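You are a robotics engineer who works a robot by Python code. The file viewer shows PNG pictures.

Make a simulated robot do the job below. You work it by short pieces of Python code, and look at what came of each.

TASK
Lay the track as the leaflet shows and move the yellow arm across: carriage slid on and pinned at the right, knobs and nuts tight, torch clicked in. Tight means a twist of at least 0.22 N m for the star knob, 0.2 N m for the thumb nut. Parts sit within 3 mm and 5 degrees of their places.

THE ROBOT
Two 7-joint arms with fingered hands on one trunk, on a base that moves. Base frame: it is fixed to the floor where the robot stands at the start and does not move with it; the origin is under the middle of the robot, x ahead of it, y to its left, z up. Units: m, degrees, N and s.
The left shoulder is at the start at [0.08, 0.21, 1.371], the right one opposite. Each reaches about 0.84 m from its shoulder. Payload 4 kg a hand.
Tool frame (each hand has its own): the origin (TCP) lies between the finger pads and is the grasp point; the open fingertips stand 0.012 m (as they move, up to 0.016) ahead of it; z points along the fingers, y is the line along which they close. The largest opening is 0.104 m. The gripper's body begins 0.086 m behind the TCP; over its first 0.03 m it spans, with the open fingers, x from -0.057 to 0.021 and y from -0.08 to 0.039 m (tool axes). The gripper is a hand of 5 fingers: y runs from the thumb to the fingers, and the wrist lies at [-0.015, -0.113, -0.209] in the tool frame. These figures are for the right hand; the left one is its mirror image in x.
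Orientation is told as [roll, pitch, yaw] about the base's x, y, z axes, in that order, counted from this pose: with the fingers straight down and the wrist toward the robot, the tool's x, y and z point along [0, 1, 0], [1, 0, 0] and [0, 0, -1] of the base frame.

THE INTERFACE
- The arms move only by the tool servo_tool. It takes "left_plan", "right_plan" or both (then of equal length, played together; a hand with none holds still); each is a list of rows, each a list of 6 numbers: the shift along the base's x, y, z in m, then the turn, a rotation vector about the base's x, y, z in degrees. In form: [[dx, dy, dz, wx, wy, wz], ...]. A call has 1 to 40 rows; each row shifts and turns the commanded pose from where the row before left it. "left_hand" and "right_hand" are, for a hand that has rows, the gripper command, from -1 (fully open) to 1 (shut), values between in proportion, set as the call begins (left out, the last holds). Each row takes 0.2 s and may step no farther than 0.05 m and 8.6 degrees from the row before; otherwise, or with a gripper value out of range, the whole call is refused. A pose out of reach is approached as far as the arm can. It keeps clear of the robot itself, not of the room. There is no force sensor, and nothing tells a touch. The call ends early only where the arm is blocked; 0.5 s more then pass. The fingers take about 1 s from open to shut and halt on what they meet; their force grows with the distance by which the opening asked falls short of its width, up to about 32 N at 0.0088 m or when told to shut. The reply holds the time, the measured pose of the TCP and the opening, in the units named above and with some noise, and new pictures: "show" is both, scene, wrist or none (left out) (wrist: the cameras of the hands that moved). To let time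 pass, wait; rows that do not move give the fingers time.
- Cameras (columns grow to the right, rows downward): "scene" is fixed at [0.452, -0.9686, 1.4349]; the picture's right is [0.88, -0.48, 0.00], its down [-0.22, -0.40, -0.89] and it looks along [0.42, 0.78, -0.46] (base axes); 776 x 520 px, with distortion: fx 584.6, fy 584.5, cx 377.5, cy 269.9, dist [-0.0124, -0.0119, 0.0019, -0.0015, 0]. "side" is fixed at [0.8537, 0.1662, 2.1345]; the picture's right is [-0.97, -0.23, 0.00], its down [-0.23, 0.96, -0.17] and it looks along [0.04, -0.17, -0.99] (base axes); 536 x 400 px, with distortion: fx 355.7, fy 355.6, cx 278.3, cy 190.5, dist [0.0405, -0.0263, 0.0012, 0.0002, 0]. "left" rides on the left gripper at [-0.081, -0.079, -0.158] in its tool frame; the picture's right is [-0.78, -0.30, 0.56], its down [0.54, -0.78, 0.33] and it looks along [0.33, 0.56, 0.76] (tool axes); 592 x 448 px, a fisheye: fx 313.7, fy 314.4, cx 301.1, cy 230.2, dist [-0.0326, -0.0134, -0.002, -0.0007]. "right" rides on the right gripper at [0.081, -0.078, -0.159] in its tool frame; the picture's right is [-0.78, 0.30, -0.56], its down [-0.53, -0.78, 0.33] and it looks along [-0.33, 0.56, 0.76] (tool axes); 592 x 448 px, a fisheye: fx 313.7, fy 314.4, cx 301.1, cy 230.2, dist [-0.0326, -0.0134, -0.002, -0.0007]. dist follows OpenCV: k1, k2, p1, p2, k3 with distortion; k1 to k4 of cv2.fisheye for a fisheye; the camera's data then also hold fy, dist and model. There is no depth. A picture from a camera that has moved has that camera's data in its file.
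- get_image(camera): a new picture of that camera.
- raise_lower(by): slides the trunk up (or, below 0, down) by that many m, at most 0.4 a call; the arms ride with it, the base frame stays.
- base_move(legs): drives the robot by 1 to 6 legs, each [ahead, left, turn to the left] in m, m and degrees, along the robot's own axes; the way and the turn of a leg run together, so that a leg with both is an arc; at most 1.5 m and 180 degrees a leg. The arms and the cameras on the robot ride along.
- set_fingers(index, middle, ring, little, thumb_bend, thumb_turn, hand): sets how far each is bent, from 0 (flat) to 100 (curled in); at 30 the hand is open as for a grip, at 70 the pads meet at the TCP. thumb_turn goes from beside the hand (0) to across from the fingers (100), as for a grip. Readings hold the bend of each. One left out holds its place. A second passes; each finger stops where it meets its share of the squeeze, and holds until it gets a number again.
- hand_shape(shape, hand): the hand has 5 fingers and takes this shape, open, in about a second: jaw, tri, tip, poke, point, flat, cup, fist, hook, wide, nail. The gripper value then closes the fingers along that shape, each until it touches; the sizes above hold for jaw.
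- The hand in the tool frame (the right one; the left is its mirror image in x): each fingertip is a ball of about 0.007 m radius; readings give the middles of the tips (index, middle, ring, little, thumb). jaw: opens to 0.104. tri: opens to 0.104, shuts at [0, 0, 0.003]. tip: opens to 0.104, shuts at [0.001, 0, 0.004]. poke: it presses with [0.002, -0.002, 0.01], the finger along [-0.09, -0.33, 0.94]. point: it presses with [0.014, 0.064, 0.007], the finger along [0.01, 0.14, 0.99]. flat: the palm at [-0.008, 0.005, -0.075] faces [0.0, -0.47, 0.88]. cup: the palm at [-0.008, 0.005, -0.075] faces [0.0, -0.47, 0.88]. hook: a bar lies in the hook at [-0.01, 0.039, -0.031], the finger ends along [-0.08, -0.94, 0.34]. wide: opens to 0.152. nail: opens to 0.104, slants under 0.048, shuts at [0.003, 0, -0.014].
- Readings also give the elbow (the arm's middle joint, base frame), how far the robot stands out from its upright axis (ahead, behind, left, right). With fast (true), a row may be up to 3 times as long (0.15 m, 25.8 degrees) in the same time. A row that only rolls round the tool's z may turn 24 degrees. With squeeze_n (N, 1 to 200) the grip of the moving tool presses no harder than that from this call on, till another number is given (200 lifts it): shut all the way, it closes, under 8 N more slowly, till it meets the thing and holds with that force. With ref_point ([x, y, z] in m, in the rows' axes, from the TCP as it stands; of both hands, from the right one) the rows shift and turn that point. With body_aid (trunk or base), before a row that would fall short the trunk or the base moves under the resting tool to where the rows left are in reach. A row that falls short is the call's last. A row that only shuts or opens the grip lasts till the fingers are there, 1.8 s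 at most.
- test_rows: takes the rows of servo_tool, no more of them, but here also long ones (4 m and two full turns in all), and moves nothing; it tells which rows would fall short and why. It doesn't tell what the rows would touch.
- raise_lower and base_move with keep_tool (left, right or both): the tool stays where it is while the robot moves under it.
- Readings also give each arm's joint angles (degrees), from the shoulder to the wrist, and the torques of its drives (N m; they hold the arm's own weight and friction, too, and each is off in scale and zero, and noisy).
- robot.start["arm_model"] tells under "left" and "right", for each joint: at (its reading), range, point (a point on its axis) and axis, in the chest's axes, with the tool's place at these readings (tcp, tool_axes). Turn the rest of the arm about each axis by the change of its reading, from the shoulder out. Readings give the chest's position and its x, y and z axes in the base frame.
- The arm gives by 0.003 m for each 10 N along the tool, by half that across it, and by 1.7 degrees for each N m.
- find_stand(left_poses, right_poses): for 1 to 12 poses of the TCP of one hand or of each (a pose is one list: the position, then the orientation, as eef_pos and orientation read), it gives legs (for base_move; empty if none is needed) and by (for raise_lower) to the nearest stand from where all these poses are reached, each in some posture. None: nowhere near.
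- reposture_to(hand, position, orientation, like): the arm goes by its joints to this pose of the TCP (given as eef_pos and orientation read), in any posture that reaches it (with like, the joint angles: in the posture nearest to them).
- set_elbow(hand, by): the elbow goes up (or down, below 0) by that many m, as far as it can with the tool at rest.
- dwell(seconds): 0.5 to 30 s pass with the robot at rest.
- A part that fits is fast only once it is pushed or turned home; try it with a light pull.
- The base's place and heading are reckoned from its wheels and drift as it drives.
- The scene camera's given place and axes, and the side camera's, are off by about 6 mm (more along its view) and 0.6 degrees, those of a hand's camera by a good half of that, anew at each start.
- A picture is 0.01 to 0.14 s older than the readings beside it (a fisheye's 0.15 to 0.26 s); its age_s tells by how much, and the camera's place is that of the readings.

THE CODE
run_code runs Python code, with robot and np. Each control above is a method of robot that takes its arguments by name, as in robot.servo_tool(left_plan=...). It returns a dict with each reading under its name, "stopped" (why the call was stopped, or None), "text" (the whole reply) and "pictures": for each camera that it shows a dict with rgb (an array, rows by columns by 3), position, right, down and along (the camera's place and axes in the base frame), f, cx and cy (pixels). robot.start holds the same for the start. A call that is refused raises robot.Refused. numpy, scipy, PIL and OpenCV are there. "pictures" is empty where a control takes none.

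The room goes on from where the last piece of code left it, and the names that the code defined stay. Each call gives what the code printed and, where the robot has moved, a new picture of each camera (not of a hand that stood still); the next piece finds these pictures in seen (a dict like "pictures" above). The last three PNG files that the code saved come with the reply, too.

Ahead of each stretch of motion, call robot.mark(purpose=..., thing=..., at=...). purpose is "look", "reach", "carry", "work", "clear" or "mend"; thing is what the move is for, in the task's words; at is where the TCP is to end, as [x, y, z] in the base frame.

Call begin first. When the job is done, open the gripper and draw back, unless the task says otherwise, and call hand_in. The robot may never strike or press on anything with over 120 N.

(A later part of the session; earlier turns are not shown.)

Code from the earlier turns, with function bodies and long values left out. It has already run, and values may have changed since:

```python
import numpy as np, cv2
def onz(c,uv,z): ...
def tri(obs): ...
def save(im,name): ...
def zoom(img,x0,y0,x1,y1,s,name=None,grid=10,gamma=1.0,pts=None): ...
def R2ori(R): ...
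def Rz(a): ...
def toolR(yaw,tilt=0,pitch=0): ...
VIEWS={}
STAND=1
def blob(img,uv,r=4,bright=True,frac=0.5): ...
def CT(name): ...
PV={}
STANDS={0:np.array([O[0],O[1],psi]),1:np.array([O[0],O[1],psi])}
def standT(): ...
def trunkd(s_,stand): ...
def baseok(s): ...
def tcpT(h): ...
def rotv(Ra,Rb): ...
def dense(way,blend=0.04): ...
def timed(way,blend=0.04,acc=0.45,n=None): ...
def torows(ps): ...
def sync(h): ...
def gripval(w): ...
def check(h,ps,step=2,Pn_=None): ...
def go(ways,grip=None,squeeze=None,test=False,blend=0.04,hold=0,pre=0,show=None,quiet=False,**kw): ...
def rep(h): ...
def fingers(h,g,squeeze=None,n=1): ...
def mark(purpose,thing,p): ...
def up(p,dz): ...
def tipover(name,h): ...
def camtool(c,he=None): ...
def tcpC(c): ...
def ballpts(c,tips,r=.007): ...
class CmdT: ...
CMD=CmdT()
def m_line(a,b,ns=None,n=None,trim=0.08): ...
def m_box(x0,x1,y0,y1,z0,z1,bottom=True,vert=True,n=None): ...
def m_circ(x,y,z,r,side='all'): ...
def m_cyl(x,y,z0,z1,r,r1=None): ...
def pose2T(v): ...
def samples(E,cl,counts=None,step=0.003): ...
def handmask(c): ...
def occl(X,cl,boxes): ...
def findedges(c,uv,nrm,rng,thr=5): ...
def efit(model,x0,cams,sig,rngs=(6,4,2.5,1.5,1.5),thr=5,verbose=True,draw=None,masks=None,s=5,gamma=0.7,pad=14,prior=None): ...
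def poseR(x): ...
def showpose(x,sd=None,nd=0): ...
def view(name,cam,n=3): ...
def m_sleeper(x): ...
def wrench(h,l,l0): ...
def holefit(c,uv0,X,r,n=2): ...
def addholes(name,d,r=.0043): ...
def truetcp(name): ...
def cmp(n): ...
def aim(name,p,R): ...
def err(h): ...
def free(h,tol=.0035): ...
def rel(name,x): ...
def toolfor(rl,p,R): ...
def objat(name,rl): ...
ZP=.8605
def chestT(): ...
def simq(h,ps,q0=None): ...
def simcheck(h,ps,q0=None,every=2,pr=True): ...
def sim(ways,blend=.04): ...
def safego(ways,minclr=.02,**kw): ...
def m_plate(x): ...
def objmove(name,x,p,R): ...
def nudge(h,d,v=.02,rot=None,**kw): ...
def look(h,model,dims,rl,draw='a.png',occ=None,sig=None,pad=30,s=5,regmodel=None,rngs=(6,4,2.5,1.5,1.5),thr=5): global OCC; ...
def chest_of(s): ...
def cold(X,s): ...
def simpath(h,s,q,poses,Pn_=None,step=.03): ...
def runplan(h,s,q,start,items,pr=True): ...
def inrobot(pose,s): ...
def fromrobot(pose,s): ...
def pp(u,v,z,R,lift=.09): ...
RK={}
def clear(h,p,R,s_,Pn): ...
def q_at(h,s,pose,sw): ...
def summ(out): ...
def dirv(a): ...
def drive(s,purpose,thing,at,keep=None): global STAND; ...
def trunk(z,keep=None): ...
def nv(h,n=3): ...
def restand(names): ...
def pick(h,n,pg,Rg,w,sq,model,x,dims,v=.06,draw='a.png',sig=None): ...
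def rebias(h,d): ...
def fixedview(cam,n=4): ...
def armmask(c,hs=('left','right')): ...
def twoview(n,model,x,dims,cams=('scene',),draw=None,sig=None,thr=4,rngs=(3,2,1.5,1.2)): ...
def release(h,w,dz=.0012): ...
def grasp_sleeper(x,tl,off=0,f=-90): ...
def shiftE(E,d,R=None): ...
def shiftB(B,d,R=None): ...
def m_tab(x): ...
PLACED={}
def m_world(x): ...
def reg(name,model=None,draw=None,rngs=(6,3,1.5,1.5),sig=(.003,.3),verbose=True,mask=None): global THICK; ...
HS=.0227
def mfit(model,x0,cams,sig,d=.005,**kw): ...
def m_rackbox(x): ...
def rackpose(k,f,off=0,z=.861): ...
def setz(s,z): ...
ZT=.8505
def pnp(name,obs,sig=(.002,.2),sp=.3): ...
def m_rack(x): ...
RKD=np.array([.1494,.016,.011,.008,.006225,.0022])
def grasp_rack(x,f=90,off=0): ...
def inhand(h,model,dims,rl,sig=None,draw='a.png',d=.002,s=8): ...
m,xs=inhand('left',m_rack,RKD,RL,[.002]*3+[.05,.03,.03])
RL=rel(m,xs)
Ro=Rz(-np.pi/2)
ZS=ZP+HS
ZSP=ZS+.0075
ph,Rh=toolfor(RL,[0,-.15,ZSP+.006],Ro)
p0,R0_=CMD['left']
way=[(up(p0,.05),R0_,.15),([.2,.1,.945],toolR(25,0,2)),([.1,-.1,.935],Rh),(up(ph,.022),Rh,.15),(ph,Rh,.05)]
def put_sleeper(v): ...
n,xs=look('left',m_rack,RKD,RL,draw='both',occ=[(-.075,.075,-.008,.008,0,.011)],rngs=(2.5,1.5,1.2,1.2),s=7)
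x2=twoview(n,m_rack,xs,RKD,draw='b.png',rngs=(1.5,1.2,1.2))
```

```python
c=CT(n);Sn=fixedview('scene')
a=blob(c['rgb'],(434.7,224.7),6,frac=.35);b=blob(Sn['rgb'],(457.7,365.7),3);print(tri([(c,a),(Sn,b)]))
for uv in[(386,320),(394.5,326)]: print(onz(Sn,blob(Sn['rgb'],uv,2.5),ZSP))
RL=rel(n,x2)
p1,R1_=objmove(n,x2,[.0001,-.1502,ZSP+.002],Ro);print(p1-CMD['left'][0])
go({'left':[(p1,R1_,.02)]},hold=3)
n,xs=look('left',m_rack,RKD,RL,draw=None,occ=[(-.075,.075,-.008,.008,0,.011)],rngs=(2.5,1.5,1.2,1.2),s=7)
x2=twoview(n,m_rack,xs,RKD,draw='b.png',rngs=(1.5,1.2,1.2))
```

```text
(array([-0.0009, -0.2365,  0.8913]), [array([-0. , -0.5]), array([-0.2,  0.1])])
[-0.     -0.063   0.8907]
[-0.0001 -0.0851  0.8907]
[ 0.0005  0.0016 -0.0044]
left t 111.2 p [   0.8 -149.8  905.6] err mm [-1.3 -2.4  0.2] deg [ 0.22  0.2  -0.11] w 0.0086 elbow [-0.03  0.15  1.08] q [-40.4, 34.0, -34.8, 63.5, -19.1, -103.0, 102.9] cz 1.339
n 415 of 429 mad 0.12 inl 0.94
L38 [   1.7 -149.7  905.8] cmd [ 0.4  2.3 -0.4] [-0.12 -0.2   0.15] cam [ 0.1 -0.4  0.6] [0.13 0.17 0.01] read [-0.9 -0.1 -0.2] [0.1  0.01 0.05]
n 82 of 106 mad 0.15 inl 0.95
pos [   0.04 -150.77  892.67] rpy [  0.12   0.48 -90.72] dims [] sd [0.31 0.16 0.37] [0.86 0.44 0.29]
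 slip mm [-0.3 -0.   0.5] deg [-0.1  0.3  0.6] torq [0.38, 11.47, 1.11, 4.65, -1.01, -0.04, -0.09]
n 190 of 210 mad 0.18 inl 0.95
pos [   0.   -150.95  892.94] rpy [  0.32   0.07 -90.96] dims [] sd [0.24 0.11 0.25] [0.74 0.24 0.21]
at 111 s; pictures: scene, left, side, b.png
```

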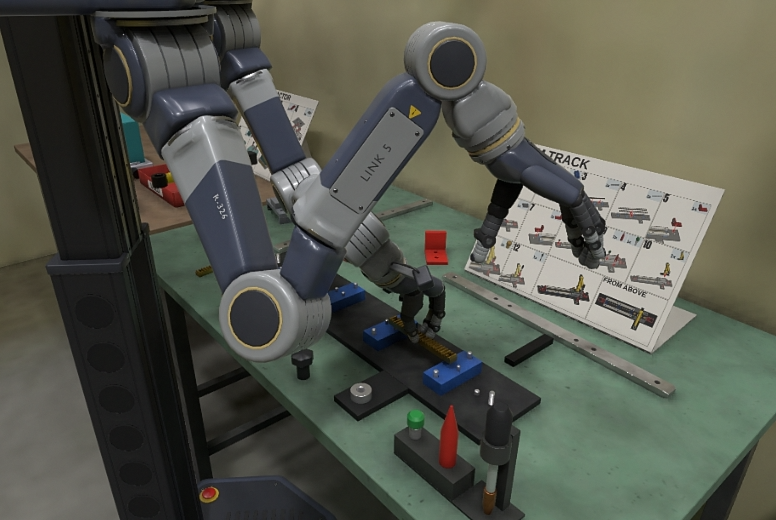

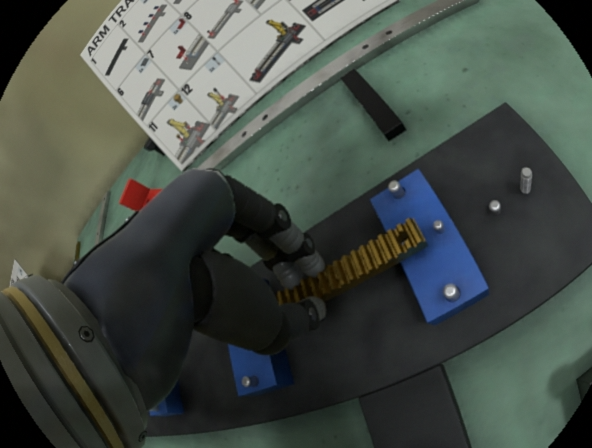

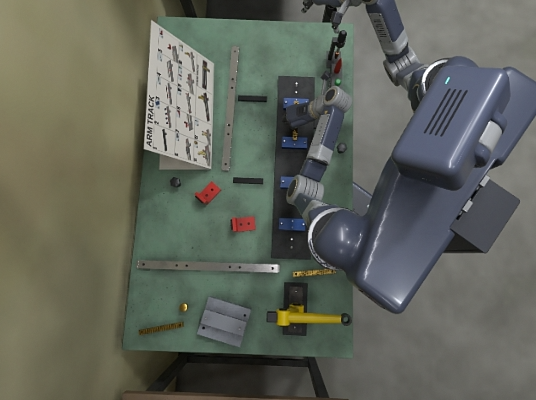

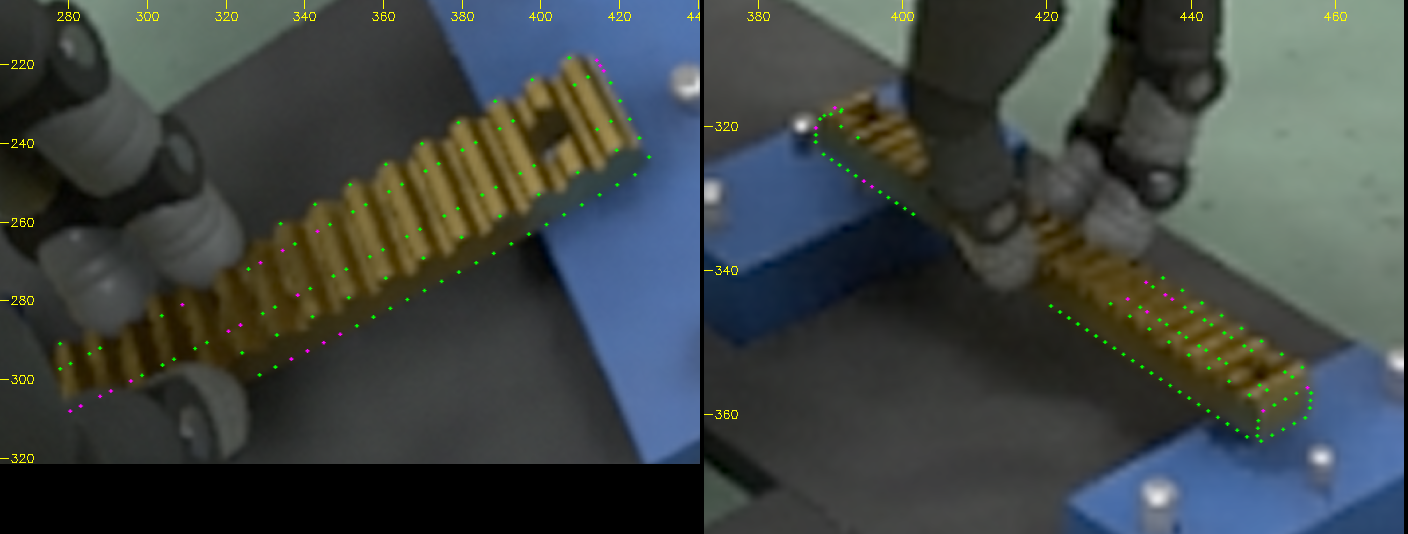

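```python
xm=(xs+x2)/2;RL=rel(n,xm)
p1,R1_=objmove(n,xm,[0,-.1502,ZSP-.003],Rz(np.radians(-89.8)));print(p1-CMD['left'][0])
mark('work','brass rack',up(p1,-.005))
go({'left':[(up(p1,.0042),R1_,.015,.001),(p1,R1_,.015)]},hold=2)
RKO=[(-.075,.075,-.008,.008,0,.011)];RKR=(2.5,1.5,1.2,1.2)
n,xs=look('left',m_rack,RKD,RL,draw=None,occ=RKO,rngs=RKR)
x2=twoview(n,m_rack,xs,RKD,draw='b.png',rngs=(1.5,1.2,1.2))
```

```text
[ 0.      0.0008 -0.0051]
left t 112.5 p [   0.9 -149.   901.4] err mm [-1.2 -2.3  1.1] deg [0.18 0.28 0.24] w 0.0086 elbow [-0.03  0.15  1.08] q [-40.7, 33.8, -34.4, 62.7, -19.1, -102.6, 104.5] cz 1.339
n 394 of 410 mad 0.12 inl 0.96
L39 [   2.1 -148.3  900.5] cmd [-0.   1.6 -0.2] [-0.1  -0.11 -0.13] cam [ 0.  -1.1  0.7] [0.15 0.12 0.01] read [-1.2 -0.7  0.9] [0.08 0.17 0.11]
n 93 of 101 mad 0.15 inl 0.95
pos [   0.58 -149.83  887.14] rpy [ -0.26  -1.97 -89.24] dims [] sd [0.28 0.17 0.36] [0.77 0.43 0.27]
 slip mm [-0.3  0.1  0.4] deg [ 0.4 -1.9 -0.3] torq [0.52, 11.71, 0.94, 4.63, -1.07, -0.05, -0.06]
n 195 of 210 mad 0.13 inl 0.91
pos [   0.38 -150.33  887.81] rpy [ -0.07  -2.94 -89.73] dims [] sd [0.21 0.12 0.24] [0.68 0.21 0.18]
at 113 s; pictures: scene, left, side, b.png
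```

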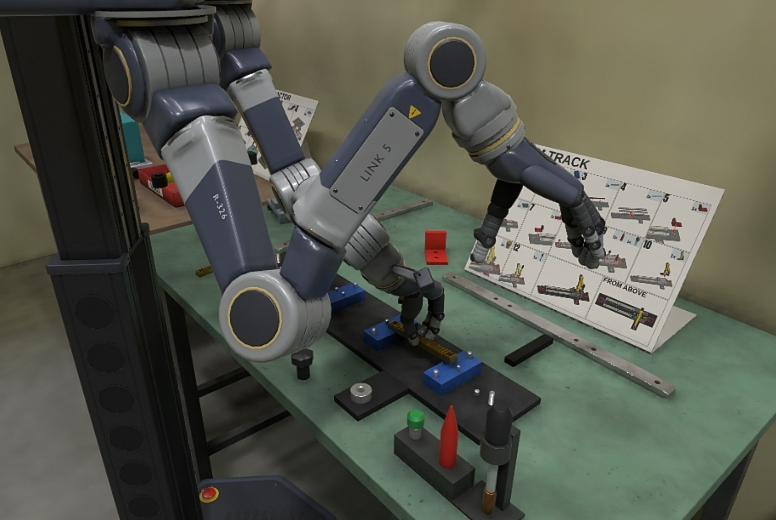

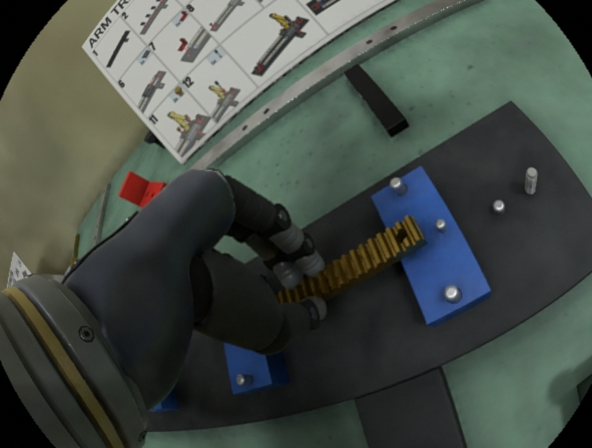

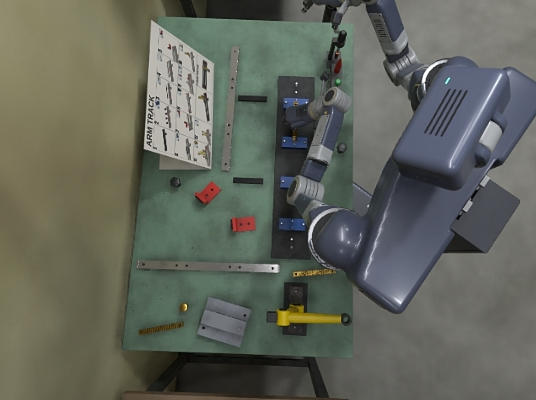

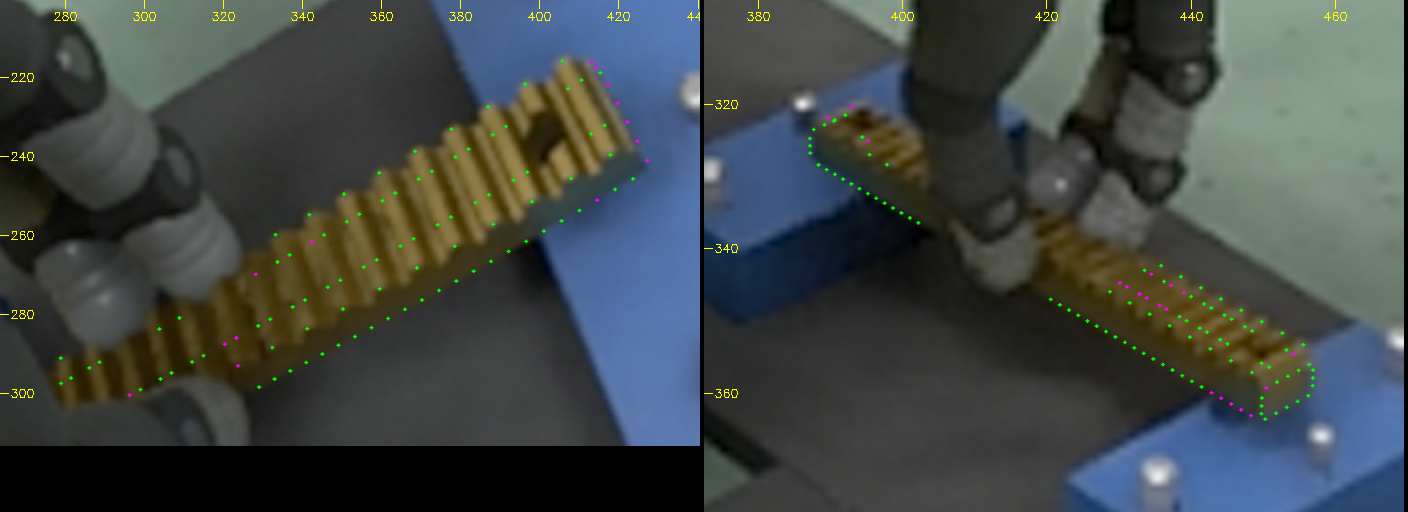

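```python
nudge('left',[-.9,0,0],rot=[0,0,-.9],v=.01,hold=3)
n,xs=look('left',m_rack,RKD,rel(n,x2),draw=None,occ=RKO,rngs=(4,2.5,1.5,1.2))
x2=twoview(n,m_rack,xs,RKD,draw='b.png',rngs=(2,1.2,1.2))
```

```text
left t 113.8 p [   0.7 -148.   901.2] err mm [-0.5 -1.4  0.9] deg [ 0.38  0.18 -0.06] w 0.0086 elbow [-0.03  0.15  1.08] q [-40.5, 33.6, -34.7, 63.0, -19.1, -102.3, 103.6] cz 1.339
n 406 of 419 mad 0.12 inl 0.97
L40 [   1.1 -148.8  900.2] cmd [0.2 2.1 0.1] [-0.26 -0.12  0.1 ] cam [ 0.5 -1.7  0.5] [0.09 0.14 0.1 ] read [-0.3  0.7  1. ] [0.13 0.06 0.05]
n 87 of 103 mad 0.12 inl 0.98
pos [  -0.5  -150.33  886.93] rpy [  0.08  -0.12 -90.01] dims [] sd [0.29 0.16 0.35] [0.78 0.44 0.27]
 slip mm [0.4 0.2 0.5] deg [-0.3  2.7 -0.8] torq [0.05, 12.44, 1.12, 4.92, -0.96, -0.16, -0.05]
n 195 of 210 mad 0.15 inl 0.97
pos [  -0.51 -150.37  887.16] rpy [  0.26  -0.06 -90.04] dims [] sd [0.22 0.1  0.23] [0.69 0.22 0.2 ]
at 114 s; pictures: scene, side, b.png
```

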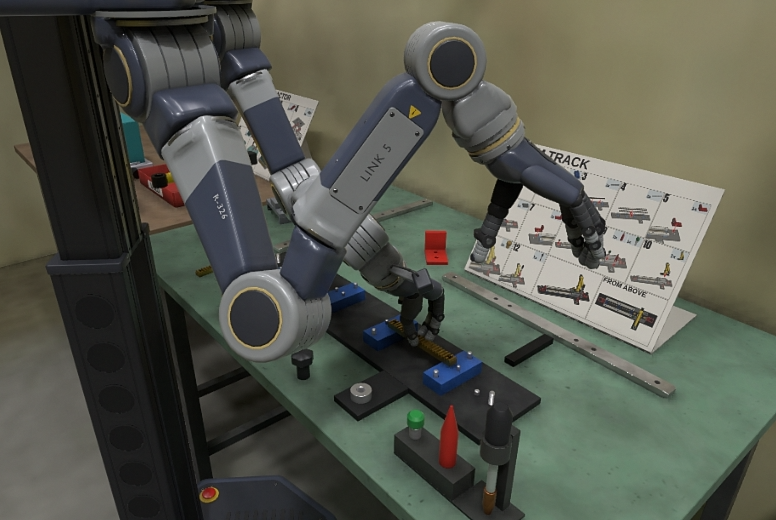

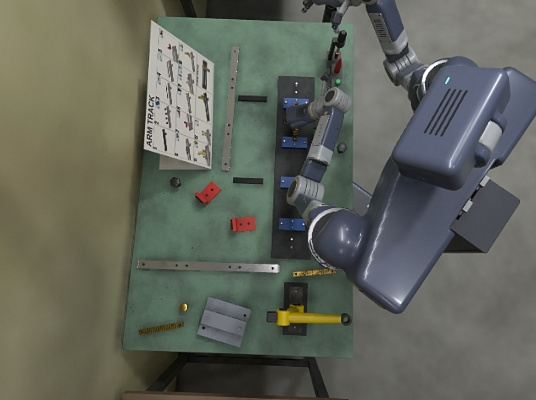

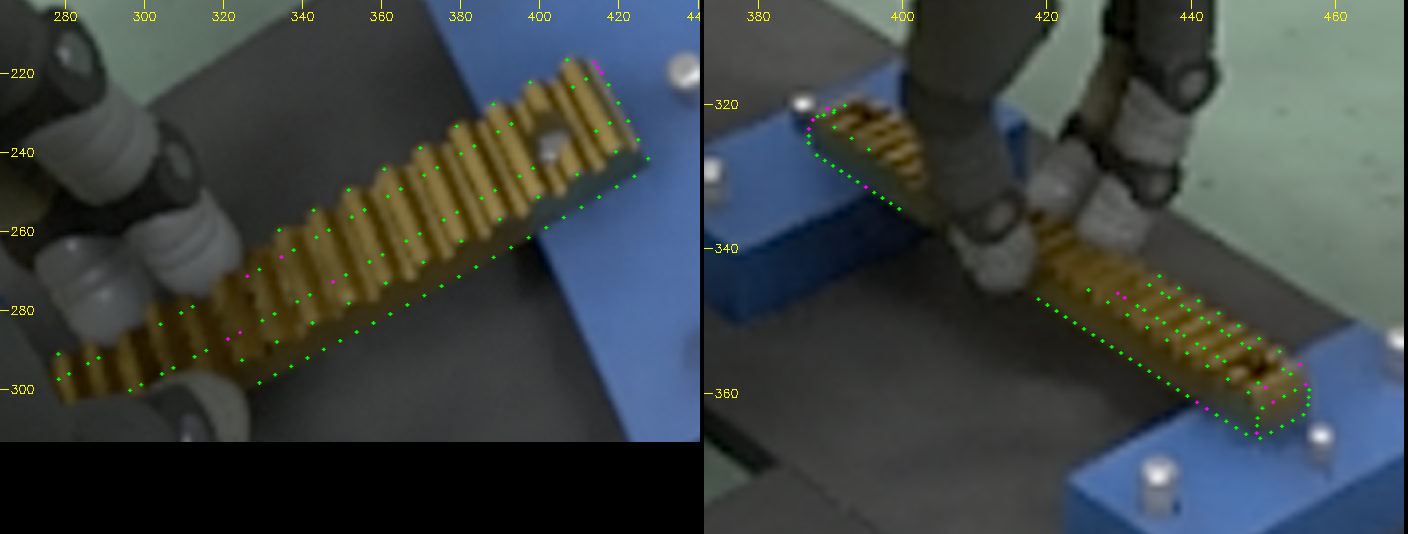

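```python
nudge('left',[0,0,-(x2[2]-ZS)*1000-1.2],v=.02,hold=2)
n,xs=look('left',m_rack,RKD,rel(n,x2),draw=None,occ=RKO,rngs=RKR)
def put_rack(v): PLACED['rk%g'%v]=([],shiftB([(-.009,.009,-.075,.075,HS,HS+.012)],[0,v,0]))
if xs[2]<ZS+.0012:
    put_rack(-.15)
    mark('clear','brass rack',up(CMD['left'][0],.05))
    release('left',.034)
    p,R=CMD['left'];pg,Rg=rackpose('k3',90,-.008,ZT+.0112);Rg=toolR(RK['k3'][1]+90,0,2);pg=pg+[-.003,.002,0]
    mark('reach','brass rack',pg)
    safego({'left':[(up(p,.045),R,.12),([.12,-.06,.945],toolR(0)),([.22,.15,.95],toolR(30)),(up(pg,.105)+[-.05,-.07,0],toolR(90)),(up(pg,.088),Rg,.15)]},blend=.05)
    trunk(1.287)
    n=nv('left')
    zoom(VIEWS[n]['rgb'],220,180,480,380,5,'a.png',20,.7)
```

```text
left t 114.7 p [  -0.9 -150.   896.8] err mm [-2.1 -3.3  1.7] deg [ 0.29  0.08 -0.06] w 0.0086 elbow [-0.03  0.15  1.08] q [-39.8, 33.8, -36.3, 62.2, -18.1, -101.7, 104.6] cz 1.3416
n 396 of 408 mad 0.12 inl 0.95
L41 [   1.4 -148.9  896.4] cmd [-0.1  2.2 -1.2] [-0.16 -0.07  0.04] cam [ 0.7 -1.7  0.2] [0.14 0.12 0.05] read [-2.2 -1.1  0.4] [ 0.13  0.01 -0.02]
n 84 of 103 mad 0.12 inl 0.98
pos [  -0.08 -150.35  883.31] rpy [  0.86   0.06 -89.53] dims [] sd [0.28 0.14 0.35] [0.77 0.42 0.26]
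 slip mm [0.2 0.1 0. ] deg [-0.6  0.2 -0.4] torq [-0.22, 10.67, 1.04, 4.05, -0.31, -0.08, -0.14]
 sim: min clr 0.031 at row 24 elbow [0.15 0.36 1.16] | min margin 8 at 1 [ -37.   34.  -36.   69.  -19. -107.  100.] | max err 0.0001 | end [ 52.  57.   7.  27. -45. -80.  87.] [0.15 0.36 1.16]
left t 121.8 p [419.6 589.1 949.5] err mm [-0.9 -2.1 -0.2] deg [-0.02  0.1   0.03] w 0.0323 elbow [0.15 0.36 1.16] q [51.6, 55.5, 8.2, 31.4, -45.5, -81.8, 85.2] cz 1.339
chest [0.5803, -0.041, 1.2876] [array([-0.001 , -0.0012,  0.0015]), array([-0.0004,  0.0011, -0.0002])]
at 123 s; pictures: scene, right, left, side, a.png
```

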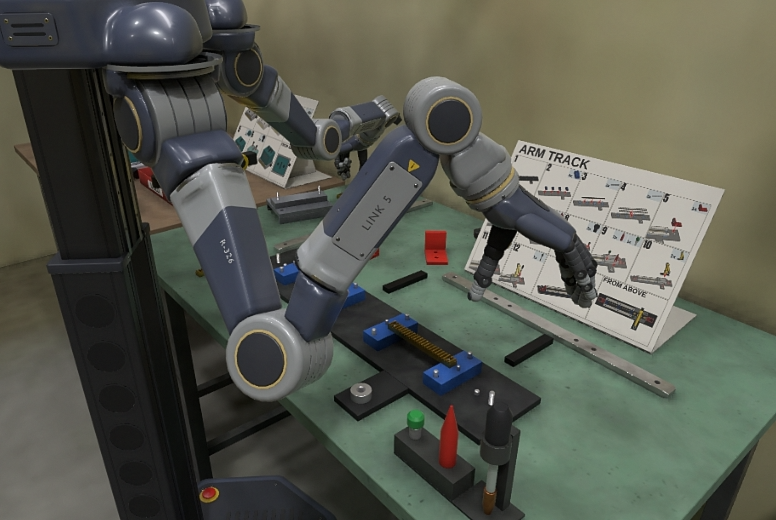

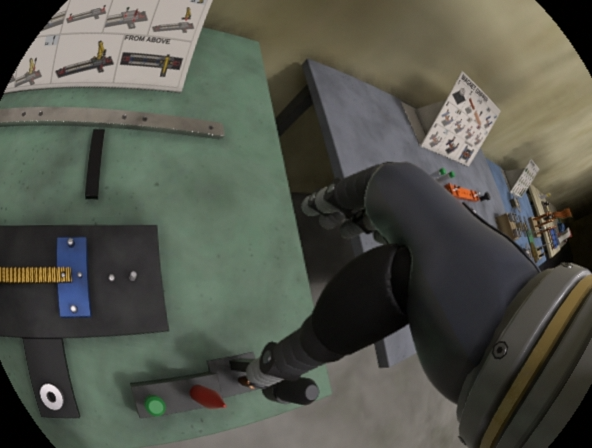

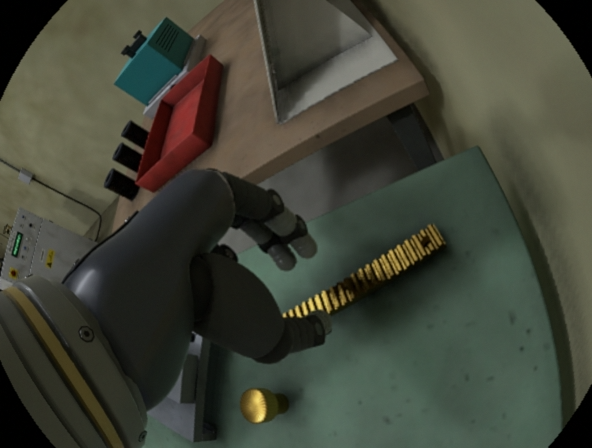

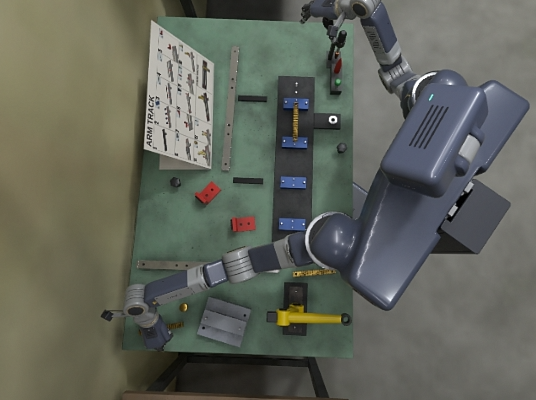

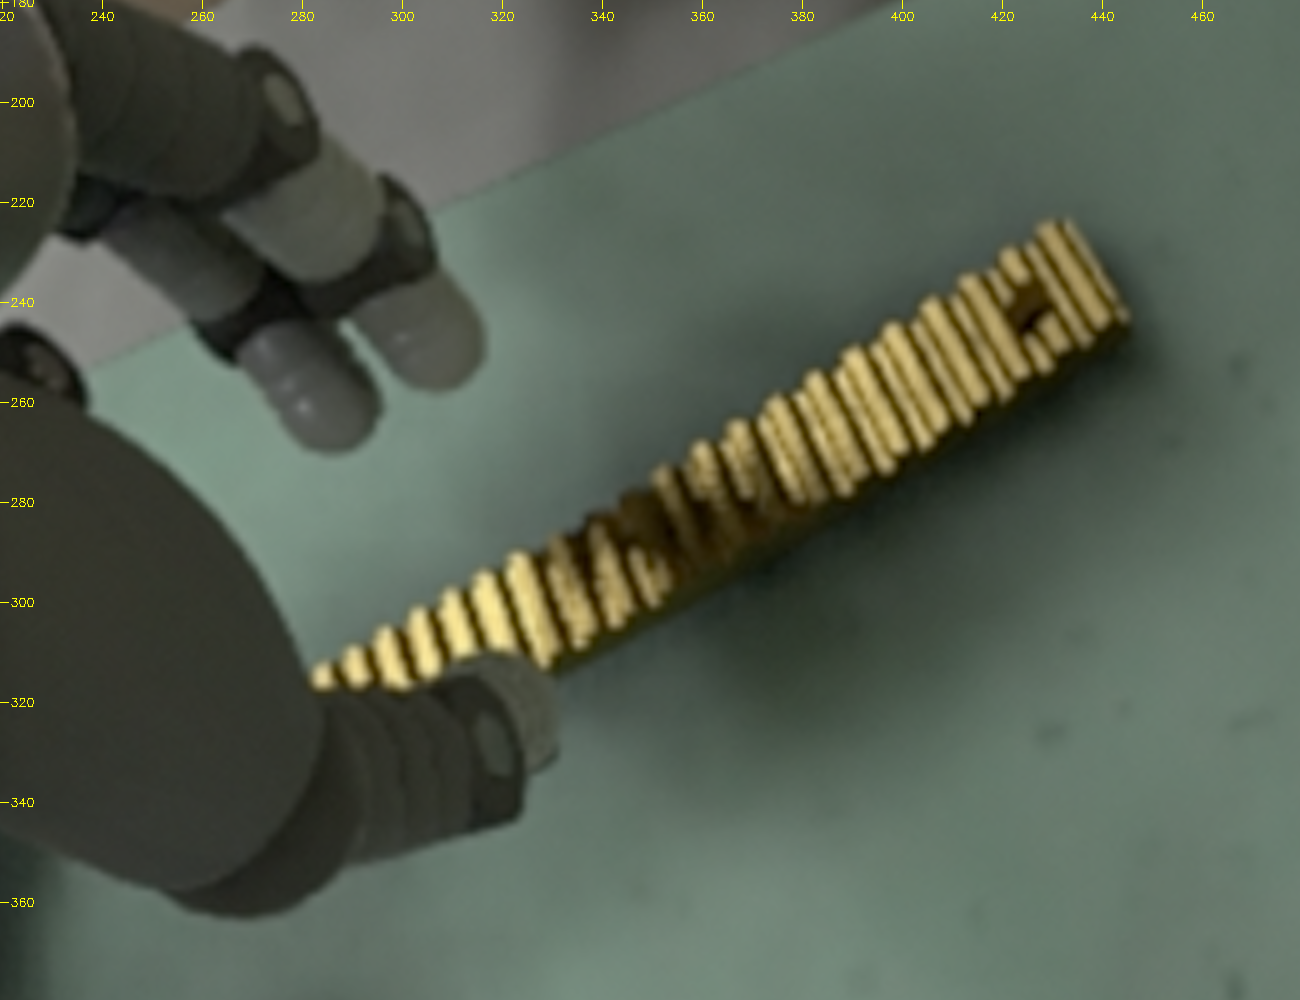

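```python
c=CT(n);hp=onz(c,(425.5,241),.859);a=np.radians(RK['k3'][1])
x,sd=efit(m_rack,np.r_[hp[:2]-.064*dirv(RK['k3'][1])[:2],ZT,0,0,a,RKD],[c],[.002,.002,.004,0,0,.02]+[0]*6,rngs=(2,1.5,1.2,1.2),draw='a.png',s=8);showpose(x[:6],sd);print(truetcp(n)[0],CMD['left'][0])
for off in(0,-.005,-.008):
    pg,Rg=grasp_rack(x,90,off);p,R=aim(n,pg,Rg);p[2]=ZT+.0105;sim({'left':[(p,R)]})
```

```text
n 109 of 142 mad 0.24 inl 0.93
pos [430.01 590.53 850.87] rpy [ 0.    0.   12.06] dims [] sd [0.13 0.17 0.39] [0.   0.   0.15]
[0.4201 0.5882 0.8985] [0.4205 0.5912 0.8977]
 sim: min clr 0.023 at row 2 elbow [0.16 0.37 1.13] | min margin 10 at 2 [ 53.  62.   5.  12. -46. -73.  95.] | max err 0.0001 | end [ 53.  62.   5.  12. -46. -73.  95.] [0.16 0.37 1.13]
 sim: min clr 0.027 at row 2 elbow [0.16 0.37 1.12] | min margin 14 at 2 [ 53.  60.   5.  16. -45. -75.  93.] | max err 0.0 | end [ 53.  60.   5.  16. -45. -75.  93.] [0.16 0.37 1.12]
 sim: min clr 0.03 at row 1 elbow [0.15 0.37 1.11] | min margin 17 at 2 [ 53.  58.   6.  19. -45. -75.  93.] | max err 0.0001 | end [ 53.  58.   6.  19. -45. -75.  93.] [0.15 0.37 1.11]
at 123 s; pictures: a.png
```

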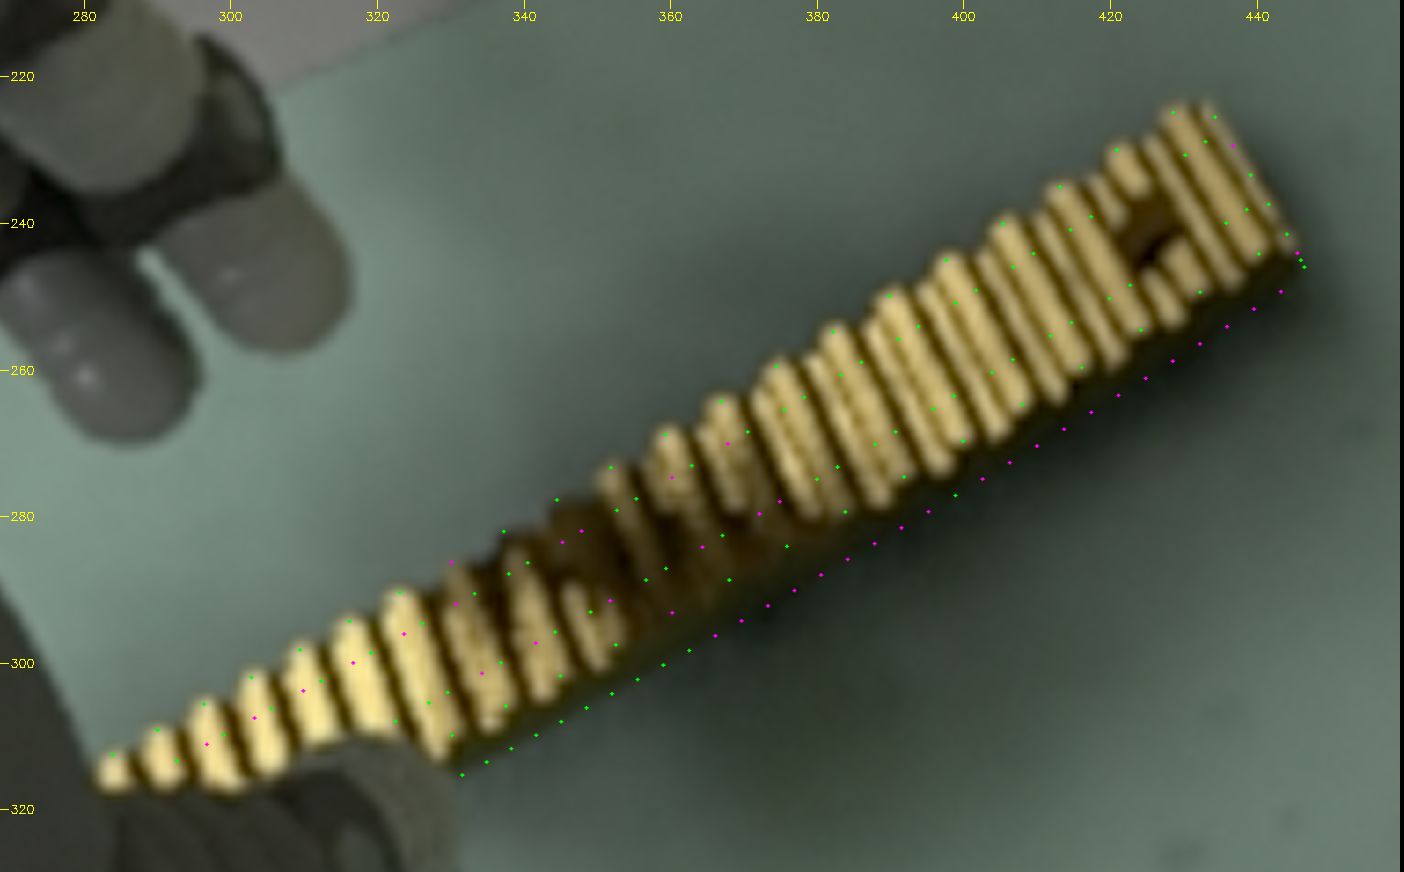

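```python
import inspect
import os
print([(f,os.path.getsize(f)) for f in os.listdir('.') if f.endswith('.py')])
fn=[(k,v) for k,v in globals().items() if inspect.isfunction(v)]
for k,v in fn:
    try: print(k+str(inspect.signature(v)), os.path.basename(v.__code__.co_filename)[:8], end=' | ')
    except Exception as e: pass
```

```text
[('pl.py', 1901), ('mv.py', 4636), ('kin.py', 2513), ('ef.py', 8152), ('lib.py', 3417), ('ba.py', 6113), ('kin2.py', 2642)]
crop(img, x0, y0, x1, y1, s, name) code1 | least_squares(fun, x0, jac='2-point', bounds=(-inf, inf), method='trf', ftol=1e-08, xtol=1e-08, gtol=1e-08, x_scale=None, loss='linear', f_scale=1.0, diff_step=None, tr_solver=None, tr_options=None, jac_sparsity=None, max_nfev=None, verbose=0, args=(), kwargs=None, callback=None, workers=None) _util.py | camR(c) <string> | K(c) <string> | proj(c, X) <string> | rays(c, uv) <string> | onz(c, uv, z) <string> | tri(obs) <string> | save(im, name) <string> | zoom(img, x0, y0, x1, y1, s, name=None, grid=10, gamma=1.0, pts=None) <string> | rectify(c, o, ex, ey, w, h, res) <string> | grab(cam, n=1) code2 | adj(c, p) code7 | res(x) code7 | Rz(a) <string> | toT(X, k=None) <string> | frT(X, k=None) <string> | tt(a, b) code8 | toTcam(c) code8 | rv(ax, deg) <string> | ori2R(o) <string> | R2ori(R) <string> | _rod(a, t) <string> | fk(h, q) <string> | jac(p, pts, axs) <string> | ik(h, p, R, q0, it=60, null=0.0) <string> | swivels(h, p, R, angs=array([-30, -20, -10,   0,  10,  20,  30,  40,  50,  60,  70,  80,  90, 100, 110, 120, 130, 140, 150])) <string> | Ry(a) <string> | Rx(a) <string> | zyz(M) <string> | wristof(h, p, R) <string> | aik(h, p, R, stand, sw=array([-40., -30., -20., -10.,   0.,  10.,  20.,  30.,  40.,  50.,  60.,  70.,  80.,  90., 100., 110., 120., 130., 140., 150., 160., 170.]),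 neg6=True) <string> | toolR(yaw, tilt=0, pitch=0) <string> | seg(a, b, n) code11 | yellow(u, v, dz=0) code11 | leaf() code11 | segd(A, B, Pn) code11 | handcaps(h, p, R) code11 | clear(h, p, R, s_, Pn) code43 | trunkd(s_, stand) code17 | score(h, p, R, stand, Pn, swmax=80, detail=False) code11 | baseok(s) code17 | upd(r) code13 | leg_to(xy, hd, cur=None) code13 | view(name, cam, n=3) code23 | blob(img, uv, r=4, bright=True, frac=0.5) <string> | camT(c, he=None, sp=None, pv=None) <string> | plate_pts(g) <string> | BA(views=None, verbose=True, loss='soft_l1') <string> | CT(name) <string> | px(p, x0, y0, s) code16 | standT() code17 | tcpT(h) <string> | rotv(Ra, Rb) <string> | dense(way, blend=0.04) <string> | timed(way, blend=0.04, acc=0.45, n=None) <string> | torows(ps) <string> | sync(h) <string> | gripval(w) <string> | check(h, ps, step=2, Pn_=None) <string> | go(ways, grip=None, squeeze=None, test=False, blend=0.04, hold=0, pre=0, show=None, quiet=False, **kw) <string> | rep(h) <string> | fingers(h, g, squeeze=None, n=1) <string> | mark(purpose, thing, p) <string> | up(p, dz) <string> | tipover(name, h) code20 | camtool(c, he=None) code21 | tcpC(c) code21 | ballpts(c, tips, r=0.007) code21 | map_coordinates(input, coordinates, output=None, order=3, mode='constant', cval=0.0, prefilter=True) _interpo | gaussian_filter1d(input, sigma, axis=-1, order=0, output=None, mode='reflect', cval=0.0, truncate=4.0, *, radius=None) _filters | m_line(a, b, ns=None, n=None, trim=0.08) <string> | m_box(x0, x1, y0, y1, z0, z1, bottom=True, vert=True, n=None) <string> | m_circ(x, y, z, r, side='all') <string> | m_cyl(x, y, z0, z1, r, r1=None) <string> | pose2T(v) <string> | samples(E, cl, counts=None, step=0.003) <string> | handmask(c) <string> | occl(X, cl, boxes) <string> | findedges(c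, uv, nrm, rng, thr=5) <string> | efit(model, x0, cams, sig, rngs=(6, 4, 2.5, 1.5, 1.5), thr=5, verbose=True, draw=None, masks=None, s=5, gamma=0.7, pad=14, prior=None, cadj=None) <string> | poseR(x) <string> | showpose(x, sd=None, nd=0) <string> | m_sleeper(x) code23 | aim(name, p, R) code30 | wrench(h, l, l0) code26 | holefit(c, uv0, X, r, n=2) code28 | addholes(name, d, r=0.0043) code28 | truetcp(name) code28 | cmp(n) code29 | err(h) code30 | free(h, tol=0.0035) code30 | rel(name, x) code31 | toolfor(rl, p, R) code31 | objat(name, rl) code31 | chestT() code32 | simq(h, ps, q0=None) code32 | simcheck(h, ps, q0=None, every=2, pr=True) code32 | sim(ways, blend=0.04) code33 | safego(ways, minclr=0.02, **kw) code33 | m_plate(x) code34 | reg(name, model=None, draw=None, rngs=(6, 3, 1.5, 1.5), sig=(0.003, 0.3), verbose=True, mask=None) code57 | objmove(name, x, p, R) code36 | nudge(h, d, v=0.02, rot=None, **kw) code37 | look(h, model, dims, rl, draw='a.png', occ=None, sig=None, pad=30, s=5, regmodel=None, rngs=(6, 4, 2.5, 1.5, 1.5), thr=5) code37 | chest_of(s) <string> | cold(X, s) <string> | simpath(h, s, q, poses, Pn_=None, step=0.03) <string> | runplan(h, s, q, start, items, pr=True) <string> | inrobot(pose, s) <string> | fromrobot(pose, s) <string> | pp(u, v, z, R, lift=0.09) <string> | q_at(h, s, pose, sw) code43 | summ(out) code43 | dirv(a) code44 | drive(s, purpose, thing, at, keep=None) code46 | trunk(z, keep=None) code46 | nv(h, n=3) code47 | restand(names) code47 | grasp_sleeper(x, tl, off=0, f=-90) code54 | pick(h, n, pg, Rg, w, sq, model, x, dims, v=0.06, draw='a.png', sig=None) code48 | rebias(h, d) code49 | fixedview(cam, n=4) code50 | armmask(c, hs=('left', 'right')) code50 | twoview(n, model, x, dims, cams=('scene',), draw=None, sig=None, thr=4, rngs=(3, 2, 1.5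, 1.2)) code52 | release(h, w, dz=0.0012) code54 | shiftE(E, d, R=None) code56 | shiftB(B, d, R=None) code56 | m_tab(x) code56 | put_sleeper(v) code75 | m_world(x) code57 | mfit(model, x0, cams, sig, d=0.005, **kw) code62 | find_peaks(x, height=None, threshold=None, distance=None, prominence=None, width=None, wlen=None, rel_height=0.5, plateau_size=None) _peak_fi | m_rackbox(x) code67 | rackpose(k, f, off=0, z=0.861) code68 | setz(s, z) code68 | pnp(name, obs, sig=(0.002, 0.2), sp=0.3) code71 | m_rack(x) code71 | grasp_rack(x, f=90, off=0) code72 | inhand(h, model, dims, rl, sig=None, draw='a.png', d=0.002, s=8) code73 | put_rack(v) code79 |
at 123 s; pictures: none, as the robot has not moved
```

```python
print(n,x,RKD,STAND,STANDS[STAND],standT())
pg,Rg=grasp_rack(x,90,-0.005);print(pg,Rg)
p,R=aim(n,pg,Rg);print(p,R,CMD['left'])
save(cv2.resize(np.clip(VIEWS[n]['rgb'],0,255).astype(np.uint8),None,fx=2,fy=2,interpolation=cv2.INTER_CUBIC),'a.png')
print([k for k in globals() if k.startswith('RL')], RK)
import dis
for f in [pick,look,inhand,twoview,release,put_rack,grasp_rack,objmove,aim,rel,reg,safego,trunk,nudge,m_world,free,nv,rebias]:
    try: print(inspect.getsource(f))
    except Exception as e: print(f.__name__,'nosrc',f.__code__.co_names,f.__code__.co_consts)
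```

```text
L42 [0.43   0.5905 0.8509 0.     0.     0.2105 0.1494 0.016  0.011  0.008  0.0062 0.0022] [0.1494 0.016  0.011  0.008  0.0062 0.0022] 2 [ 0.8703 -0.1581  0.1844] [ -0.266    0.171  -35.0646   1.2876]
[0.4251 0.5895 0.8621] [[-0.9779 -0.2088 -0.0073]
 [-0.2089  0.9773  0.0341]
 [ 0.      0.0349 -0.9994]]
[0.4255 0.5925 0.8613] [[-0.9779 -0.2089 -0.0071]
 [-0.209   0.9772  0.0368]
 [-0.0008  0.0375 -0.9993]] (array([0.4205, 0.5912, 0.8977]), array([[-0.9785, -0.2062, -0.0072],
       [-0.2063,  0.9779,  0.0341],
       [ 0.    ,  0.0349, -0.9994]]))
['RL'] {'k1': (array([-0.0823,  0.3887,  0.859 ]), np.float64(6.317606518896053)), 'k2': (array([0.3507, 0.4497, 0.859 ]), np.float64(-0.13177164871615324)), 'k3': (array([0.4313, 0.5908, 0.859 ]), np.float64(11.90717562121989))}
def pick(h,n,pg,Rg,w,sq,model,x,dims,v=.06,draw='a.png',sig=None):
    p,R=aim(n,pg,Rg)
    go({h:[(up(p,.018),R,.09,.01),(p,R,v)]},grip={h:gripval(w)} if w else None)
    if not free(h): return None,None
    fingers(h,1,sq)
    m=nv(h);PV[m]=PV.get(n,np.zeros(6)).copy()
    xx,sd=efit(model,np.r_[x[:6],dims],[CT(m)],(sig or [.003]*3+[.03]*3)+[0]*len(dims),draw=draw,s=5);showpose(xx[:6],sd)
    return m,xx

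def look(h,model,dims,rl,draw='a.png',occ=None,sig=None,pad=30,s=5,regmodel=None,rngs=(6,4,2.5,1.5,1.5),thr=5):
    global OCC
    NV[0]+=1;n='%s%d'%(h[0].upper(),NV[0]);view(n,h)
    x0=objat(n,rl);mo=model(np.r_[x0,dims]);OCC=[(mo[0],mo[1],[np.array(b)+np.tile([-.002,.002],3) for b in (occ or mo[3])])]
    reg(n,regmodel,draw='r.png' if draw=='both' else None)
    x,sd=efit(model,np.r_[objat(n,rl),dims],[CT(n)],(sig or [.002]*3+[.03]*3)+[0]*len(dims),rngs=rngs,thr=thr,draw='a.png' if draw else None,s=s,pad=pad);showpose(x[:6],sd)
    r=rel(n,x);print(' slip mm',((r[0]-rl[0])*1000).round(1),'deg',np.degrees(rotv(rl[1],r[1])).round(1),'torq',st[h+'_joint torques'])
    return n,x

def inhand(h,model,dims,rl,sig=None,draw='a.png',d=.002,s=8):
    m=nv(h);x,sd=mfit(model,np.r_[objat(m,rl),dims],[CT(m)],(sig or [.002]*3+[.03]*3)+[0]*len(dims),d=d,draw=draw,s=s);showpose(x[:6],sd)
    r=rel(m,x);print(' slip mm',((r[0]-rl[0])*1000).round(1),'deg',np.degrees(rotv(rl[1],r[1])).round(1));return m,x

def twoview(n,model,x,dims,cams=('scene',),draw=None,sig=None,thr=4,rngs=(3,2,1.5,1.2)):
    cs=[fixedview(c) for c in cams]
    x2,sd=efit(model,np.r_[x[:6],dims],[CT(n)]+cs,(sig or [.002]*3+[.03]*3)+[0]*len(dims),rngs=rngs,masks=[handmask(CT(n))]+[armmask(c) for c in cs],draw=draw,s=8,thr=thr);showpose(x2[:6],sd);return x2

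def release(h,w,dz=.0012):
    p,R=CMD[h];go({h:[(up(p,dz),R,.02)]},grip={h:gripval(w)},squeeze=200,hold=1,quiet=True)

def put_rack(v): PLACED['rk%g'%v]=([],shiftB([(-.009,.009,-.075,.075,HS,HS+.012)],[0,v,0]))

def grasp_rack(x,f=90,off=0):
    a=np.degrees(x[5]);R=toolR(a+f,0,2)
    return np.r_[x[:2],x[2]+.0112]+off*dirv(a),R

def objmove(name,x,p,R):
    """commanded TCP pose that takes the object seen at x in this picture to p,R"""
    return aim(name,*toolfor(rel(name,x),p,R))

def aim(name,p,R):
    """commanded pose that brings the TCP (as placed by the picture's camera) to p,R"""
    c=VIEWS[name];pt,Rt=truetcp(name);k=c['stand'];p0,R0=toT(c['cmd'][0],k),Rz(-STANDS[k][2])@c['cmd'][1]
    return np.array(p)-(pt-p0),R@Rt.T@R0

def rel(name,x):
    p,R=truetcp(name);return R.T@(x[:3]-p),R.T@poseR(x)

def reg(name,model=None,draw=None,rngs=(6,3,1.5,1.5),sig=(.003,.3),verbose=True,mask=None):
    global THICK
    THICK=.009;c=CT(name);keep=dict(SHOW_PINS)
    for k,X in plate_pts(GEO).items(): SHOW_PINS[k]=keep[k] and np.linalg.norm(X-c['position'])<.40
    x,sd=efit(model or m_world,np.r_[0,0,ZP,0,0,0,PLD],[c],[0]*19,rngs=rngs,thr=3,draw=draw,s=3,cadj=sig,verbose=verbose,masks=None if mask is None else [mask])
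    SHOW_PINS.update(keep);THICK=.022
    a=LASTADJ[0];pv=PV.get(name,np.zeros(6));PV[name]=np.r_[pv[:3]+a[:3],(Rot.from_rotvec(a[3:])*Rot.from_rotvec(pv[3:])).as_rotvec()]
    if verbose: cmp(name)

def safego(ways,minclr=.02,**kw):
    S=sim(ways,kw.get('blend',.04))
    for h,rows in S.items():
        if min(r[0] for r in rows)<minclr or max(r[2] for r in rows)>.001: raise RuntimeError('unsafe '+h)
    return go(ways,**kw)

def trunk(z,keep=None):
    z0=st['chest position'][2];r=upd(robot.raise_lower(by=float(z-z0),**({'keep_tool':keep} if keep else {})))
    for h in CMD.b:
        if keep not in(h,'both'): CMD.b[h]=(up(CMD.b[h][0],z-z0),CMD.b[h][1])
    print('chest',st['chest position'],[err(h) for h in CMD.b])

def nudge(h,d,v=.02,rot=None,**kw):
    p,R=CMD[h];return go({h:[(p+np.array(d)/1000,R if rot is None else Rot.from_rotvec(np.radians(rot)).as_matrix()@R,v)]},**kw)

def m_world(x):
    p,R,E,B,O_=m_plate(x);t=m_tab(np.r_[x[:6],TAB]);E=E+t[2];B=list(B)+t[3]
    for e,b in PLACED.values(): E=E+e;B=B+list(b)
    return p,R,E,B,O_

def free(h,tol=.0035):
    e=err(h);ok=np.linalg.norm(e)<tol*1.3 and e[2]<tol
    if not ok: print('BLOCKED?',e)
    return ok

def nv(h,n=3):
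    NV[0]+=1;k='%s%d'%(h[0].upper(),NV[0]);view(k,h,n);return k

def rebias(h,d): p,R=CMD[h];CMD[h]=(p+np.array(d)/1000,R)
at 123 s; pictures: a.png
```

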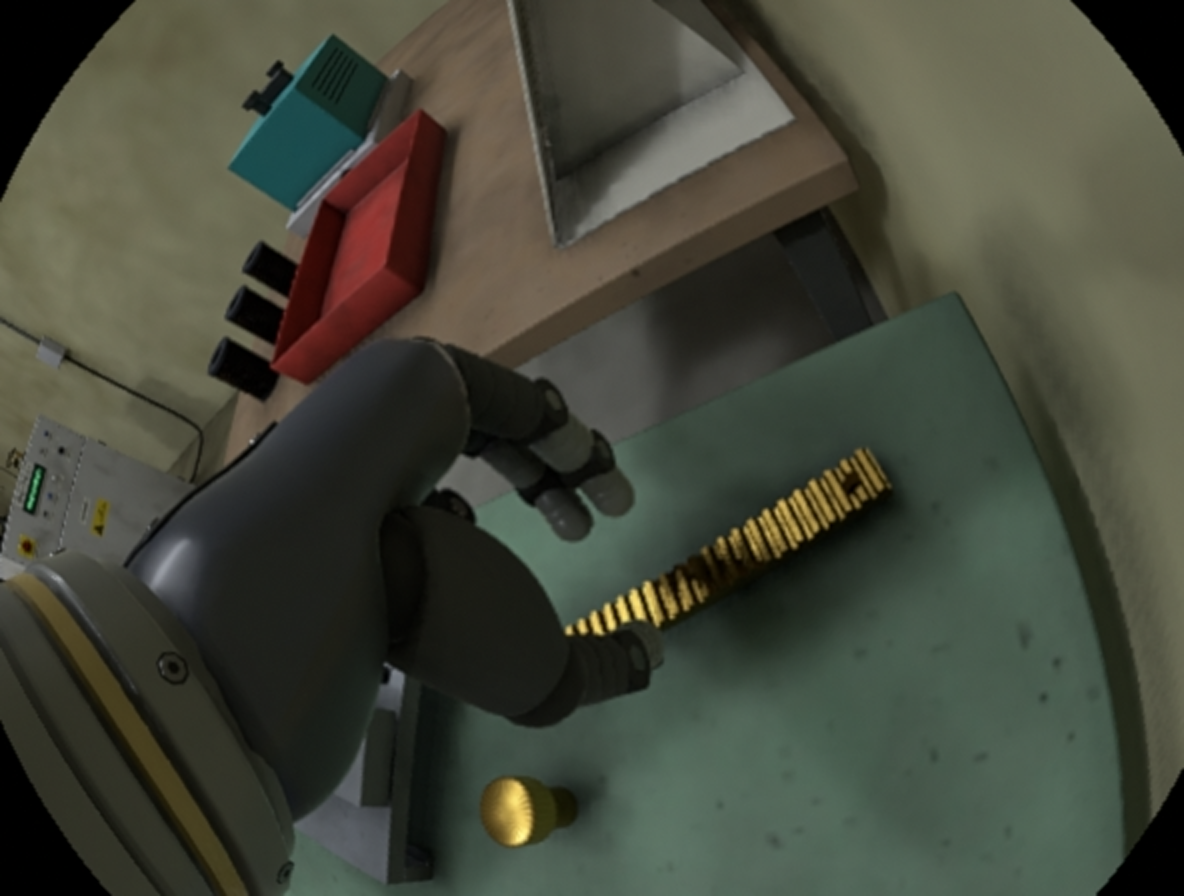

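```python
p[2]=ZT+.0108
mark('reach','rack',p)
go({'left':[(up(p,.018),R,.08,.01),(p,R,.05)]},hold=1)
if free('left'):
    fingers('left',1,14)
    m=nv('left');PV[m]=PV.get(n,np.zeros(6)).copy()
    xx,sd=mfit(m_rack,np.r_[x[:6],RKD],[CT(m)],[.003]*3+[.03]*3+[0]*6,d=.002,draw='a.png',s=5,rngs=RKR);showpose(xx[:6],sd)
    RL3=rel(m,xx);print(RL3,RL)
```

```text
left t 124.1 p [423.6 590.  862.6] err mm [-1.9 -2.4  1.3] deg [-0.18  0.11 -0.12] w 0.0323 elbow [0.15 0.37 1.11] q [52.9, 58.2, 5.7, 20.0, -44.8, -75.7, 91.5] cz 1.2877
left t 125.8 p [424.7 590.  862.3] err mm [-0.8 -2.4  1. ] deg [-0.25 -0.01 -0.13] w 0.0088 elbow [0.15 0.37 1.11] q [52.9, 58.1, 5.8, 20.0, -44.7, -75.6, 91.6] cz 1.2876
[67.0, 68.0, 98.0, 100.0, 64.0, 100.0] [[-0.0082, 0.0098, 0.0035], [0.0093, 0.0103, 0.0035], [0.0247, -0.0069, -0.0602], [0.0361, -0.0071, -0.0667], [0.0005, -0.0158, 0.0029]]
n 75 of 112 mad 0.15 inl 0.93
pos [431.08 590.06 849.28] rpy [ 1.14 -0.71 11.7 ] dims [] sd [0.17 0.37 0.35] [1.05 0.39 0.32]
(array([-0.0056, -0.0023,  0.0129]), array([[-0.9999, -0.0032,  0.0114],
       [-0.0031,  1.    ,  0.0086],
       [-0.0115,  0.0085, -0.9999]])) (array([-0.0011, -0.0021,  0.0129]), array([[-0.9988, -0.0477, -0.0063],
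       [-0.0479,  0.9984,  0.0292],
       [ 0.0049,  0.0295, -0.9996]]))
at 126 s; pictures: scene, left, side, a.png
```

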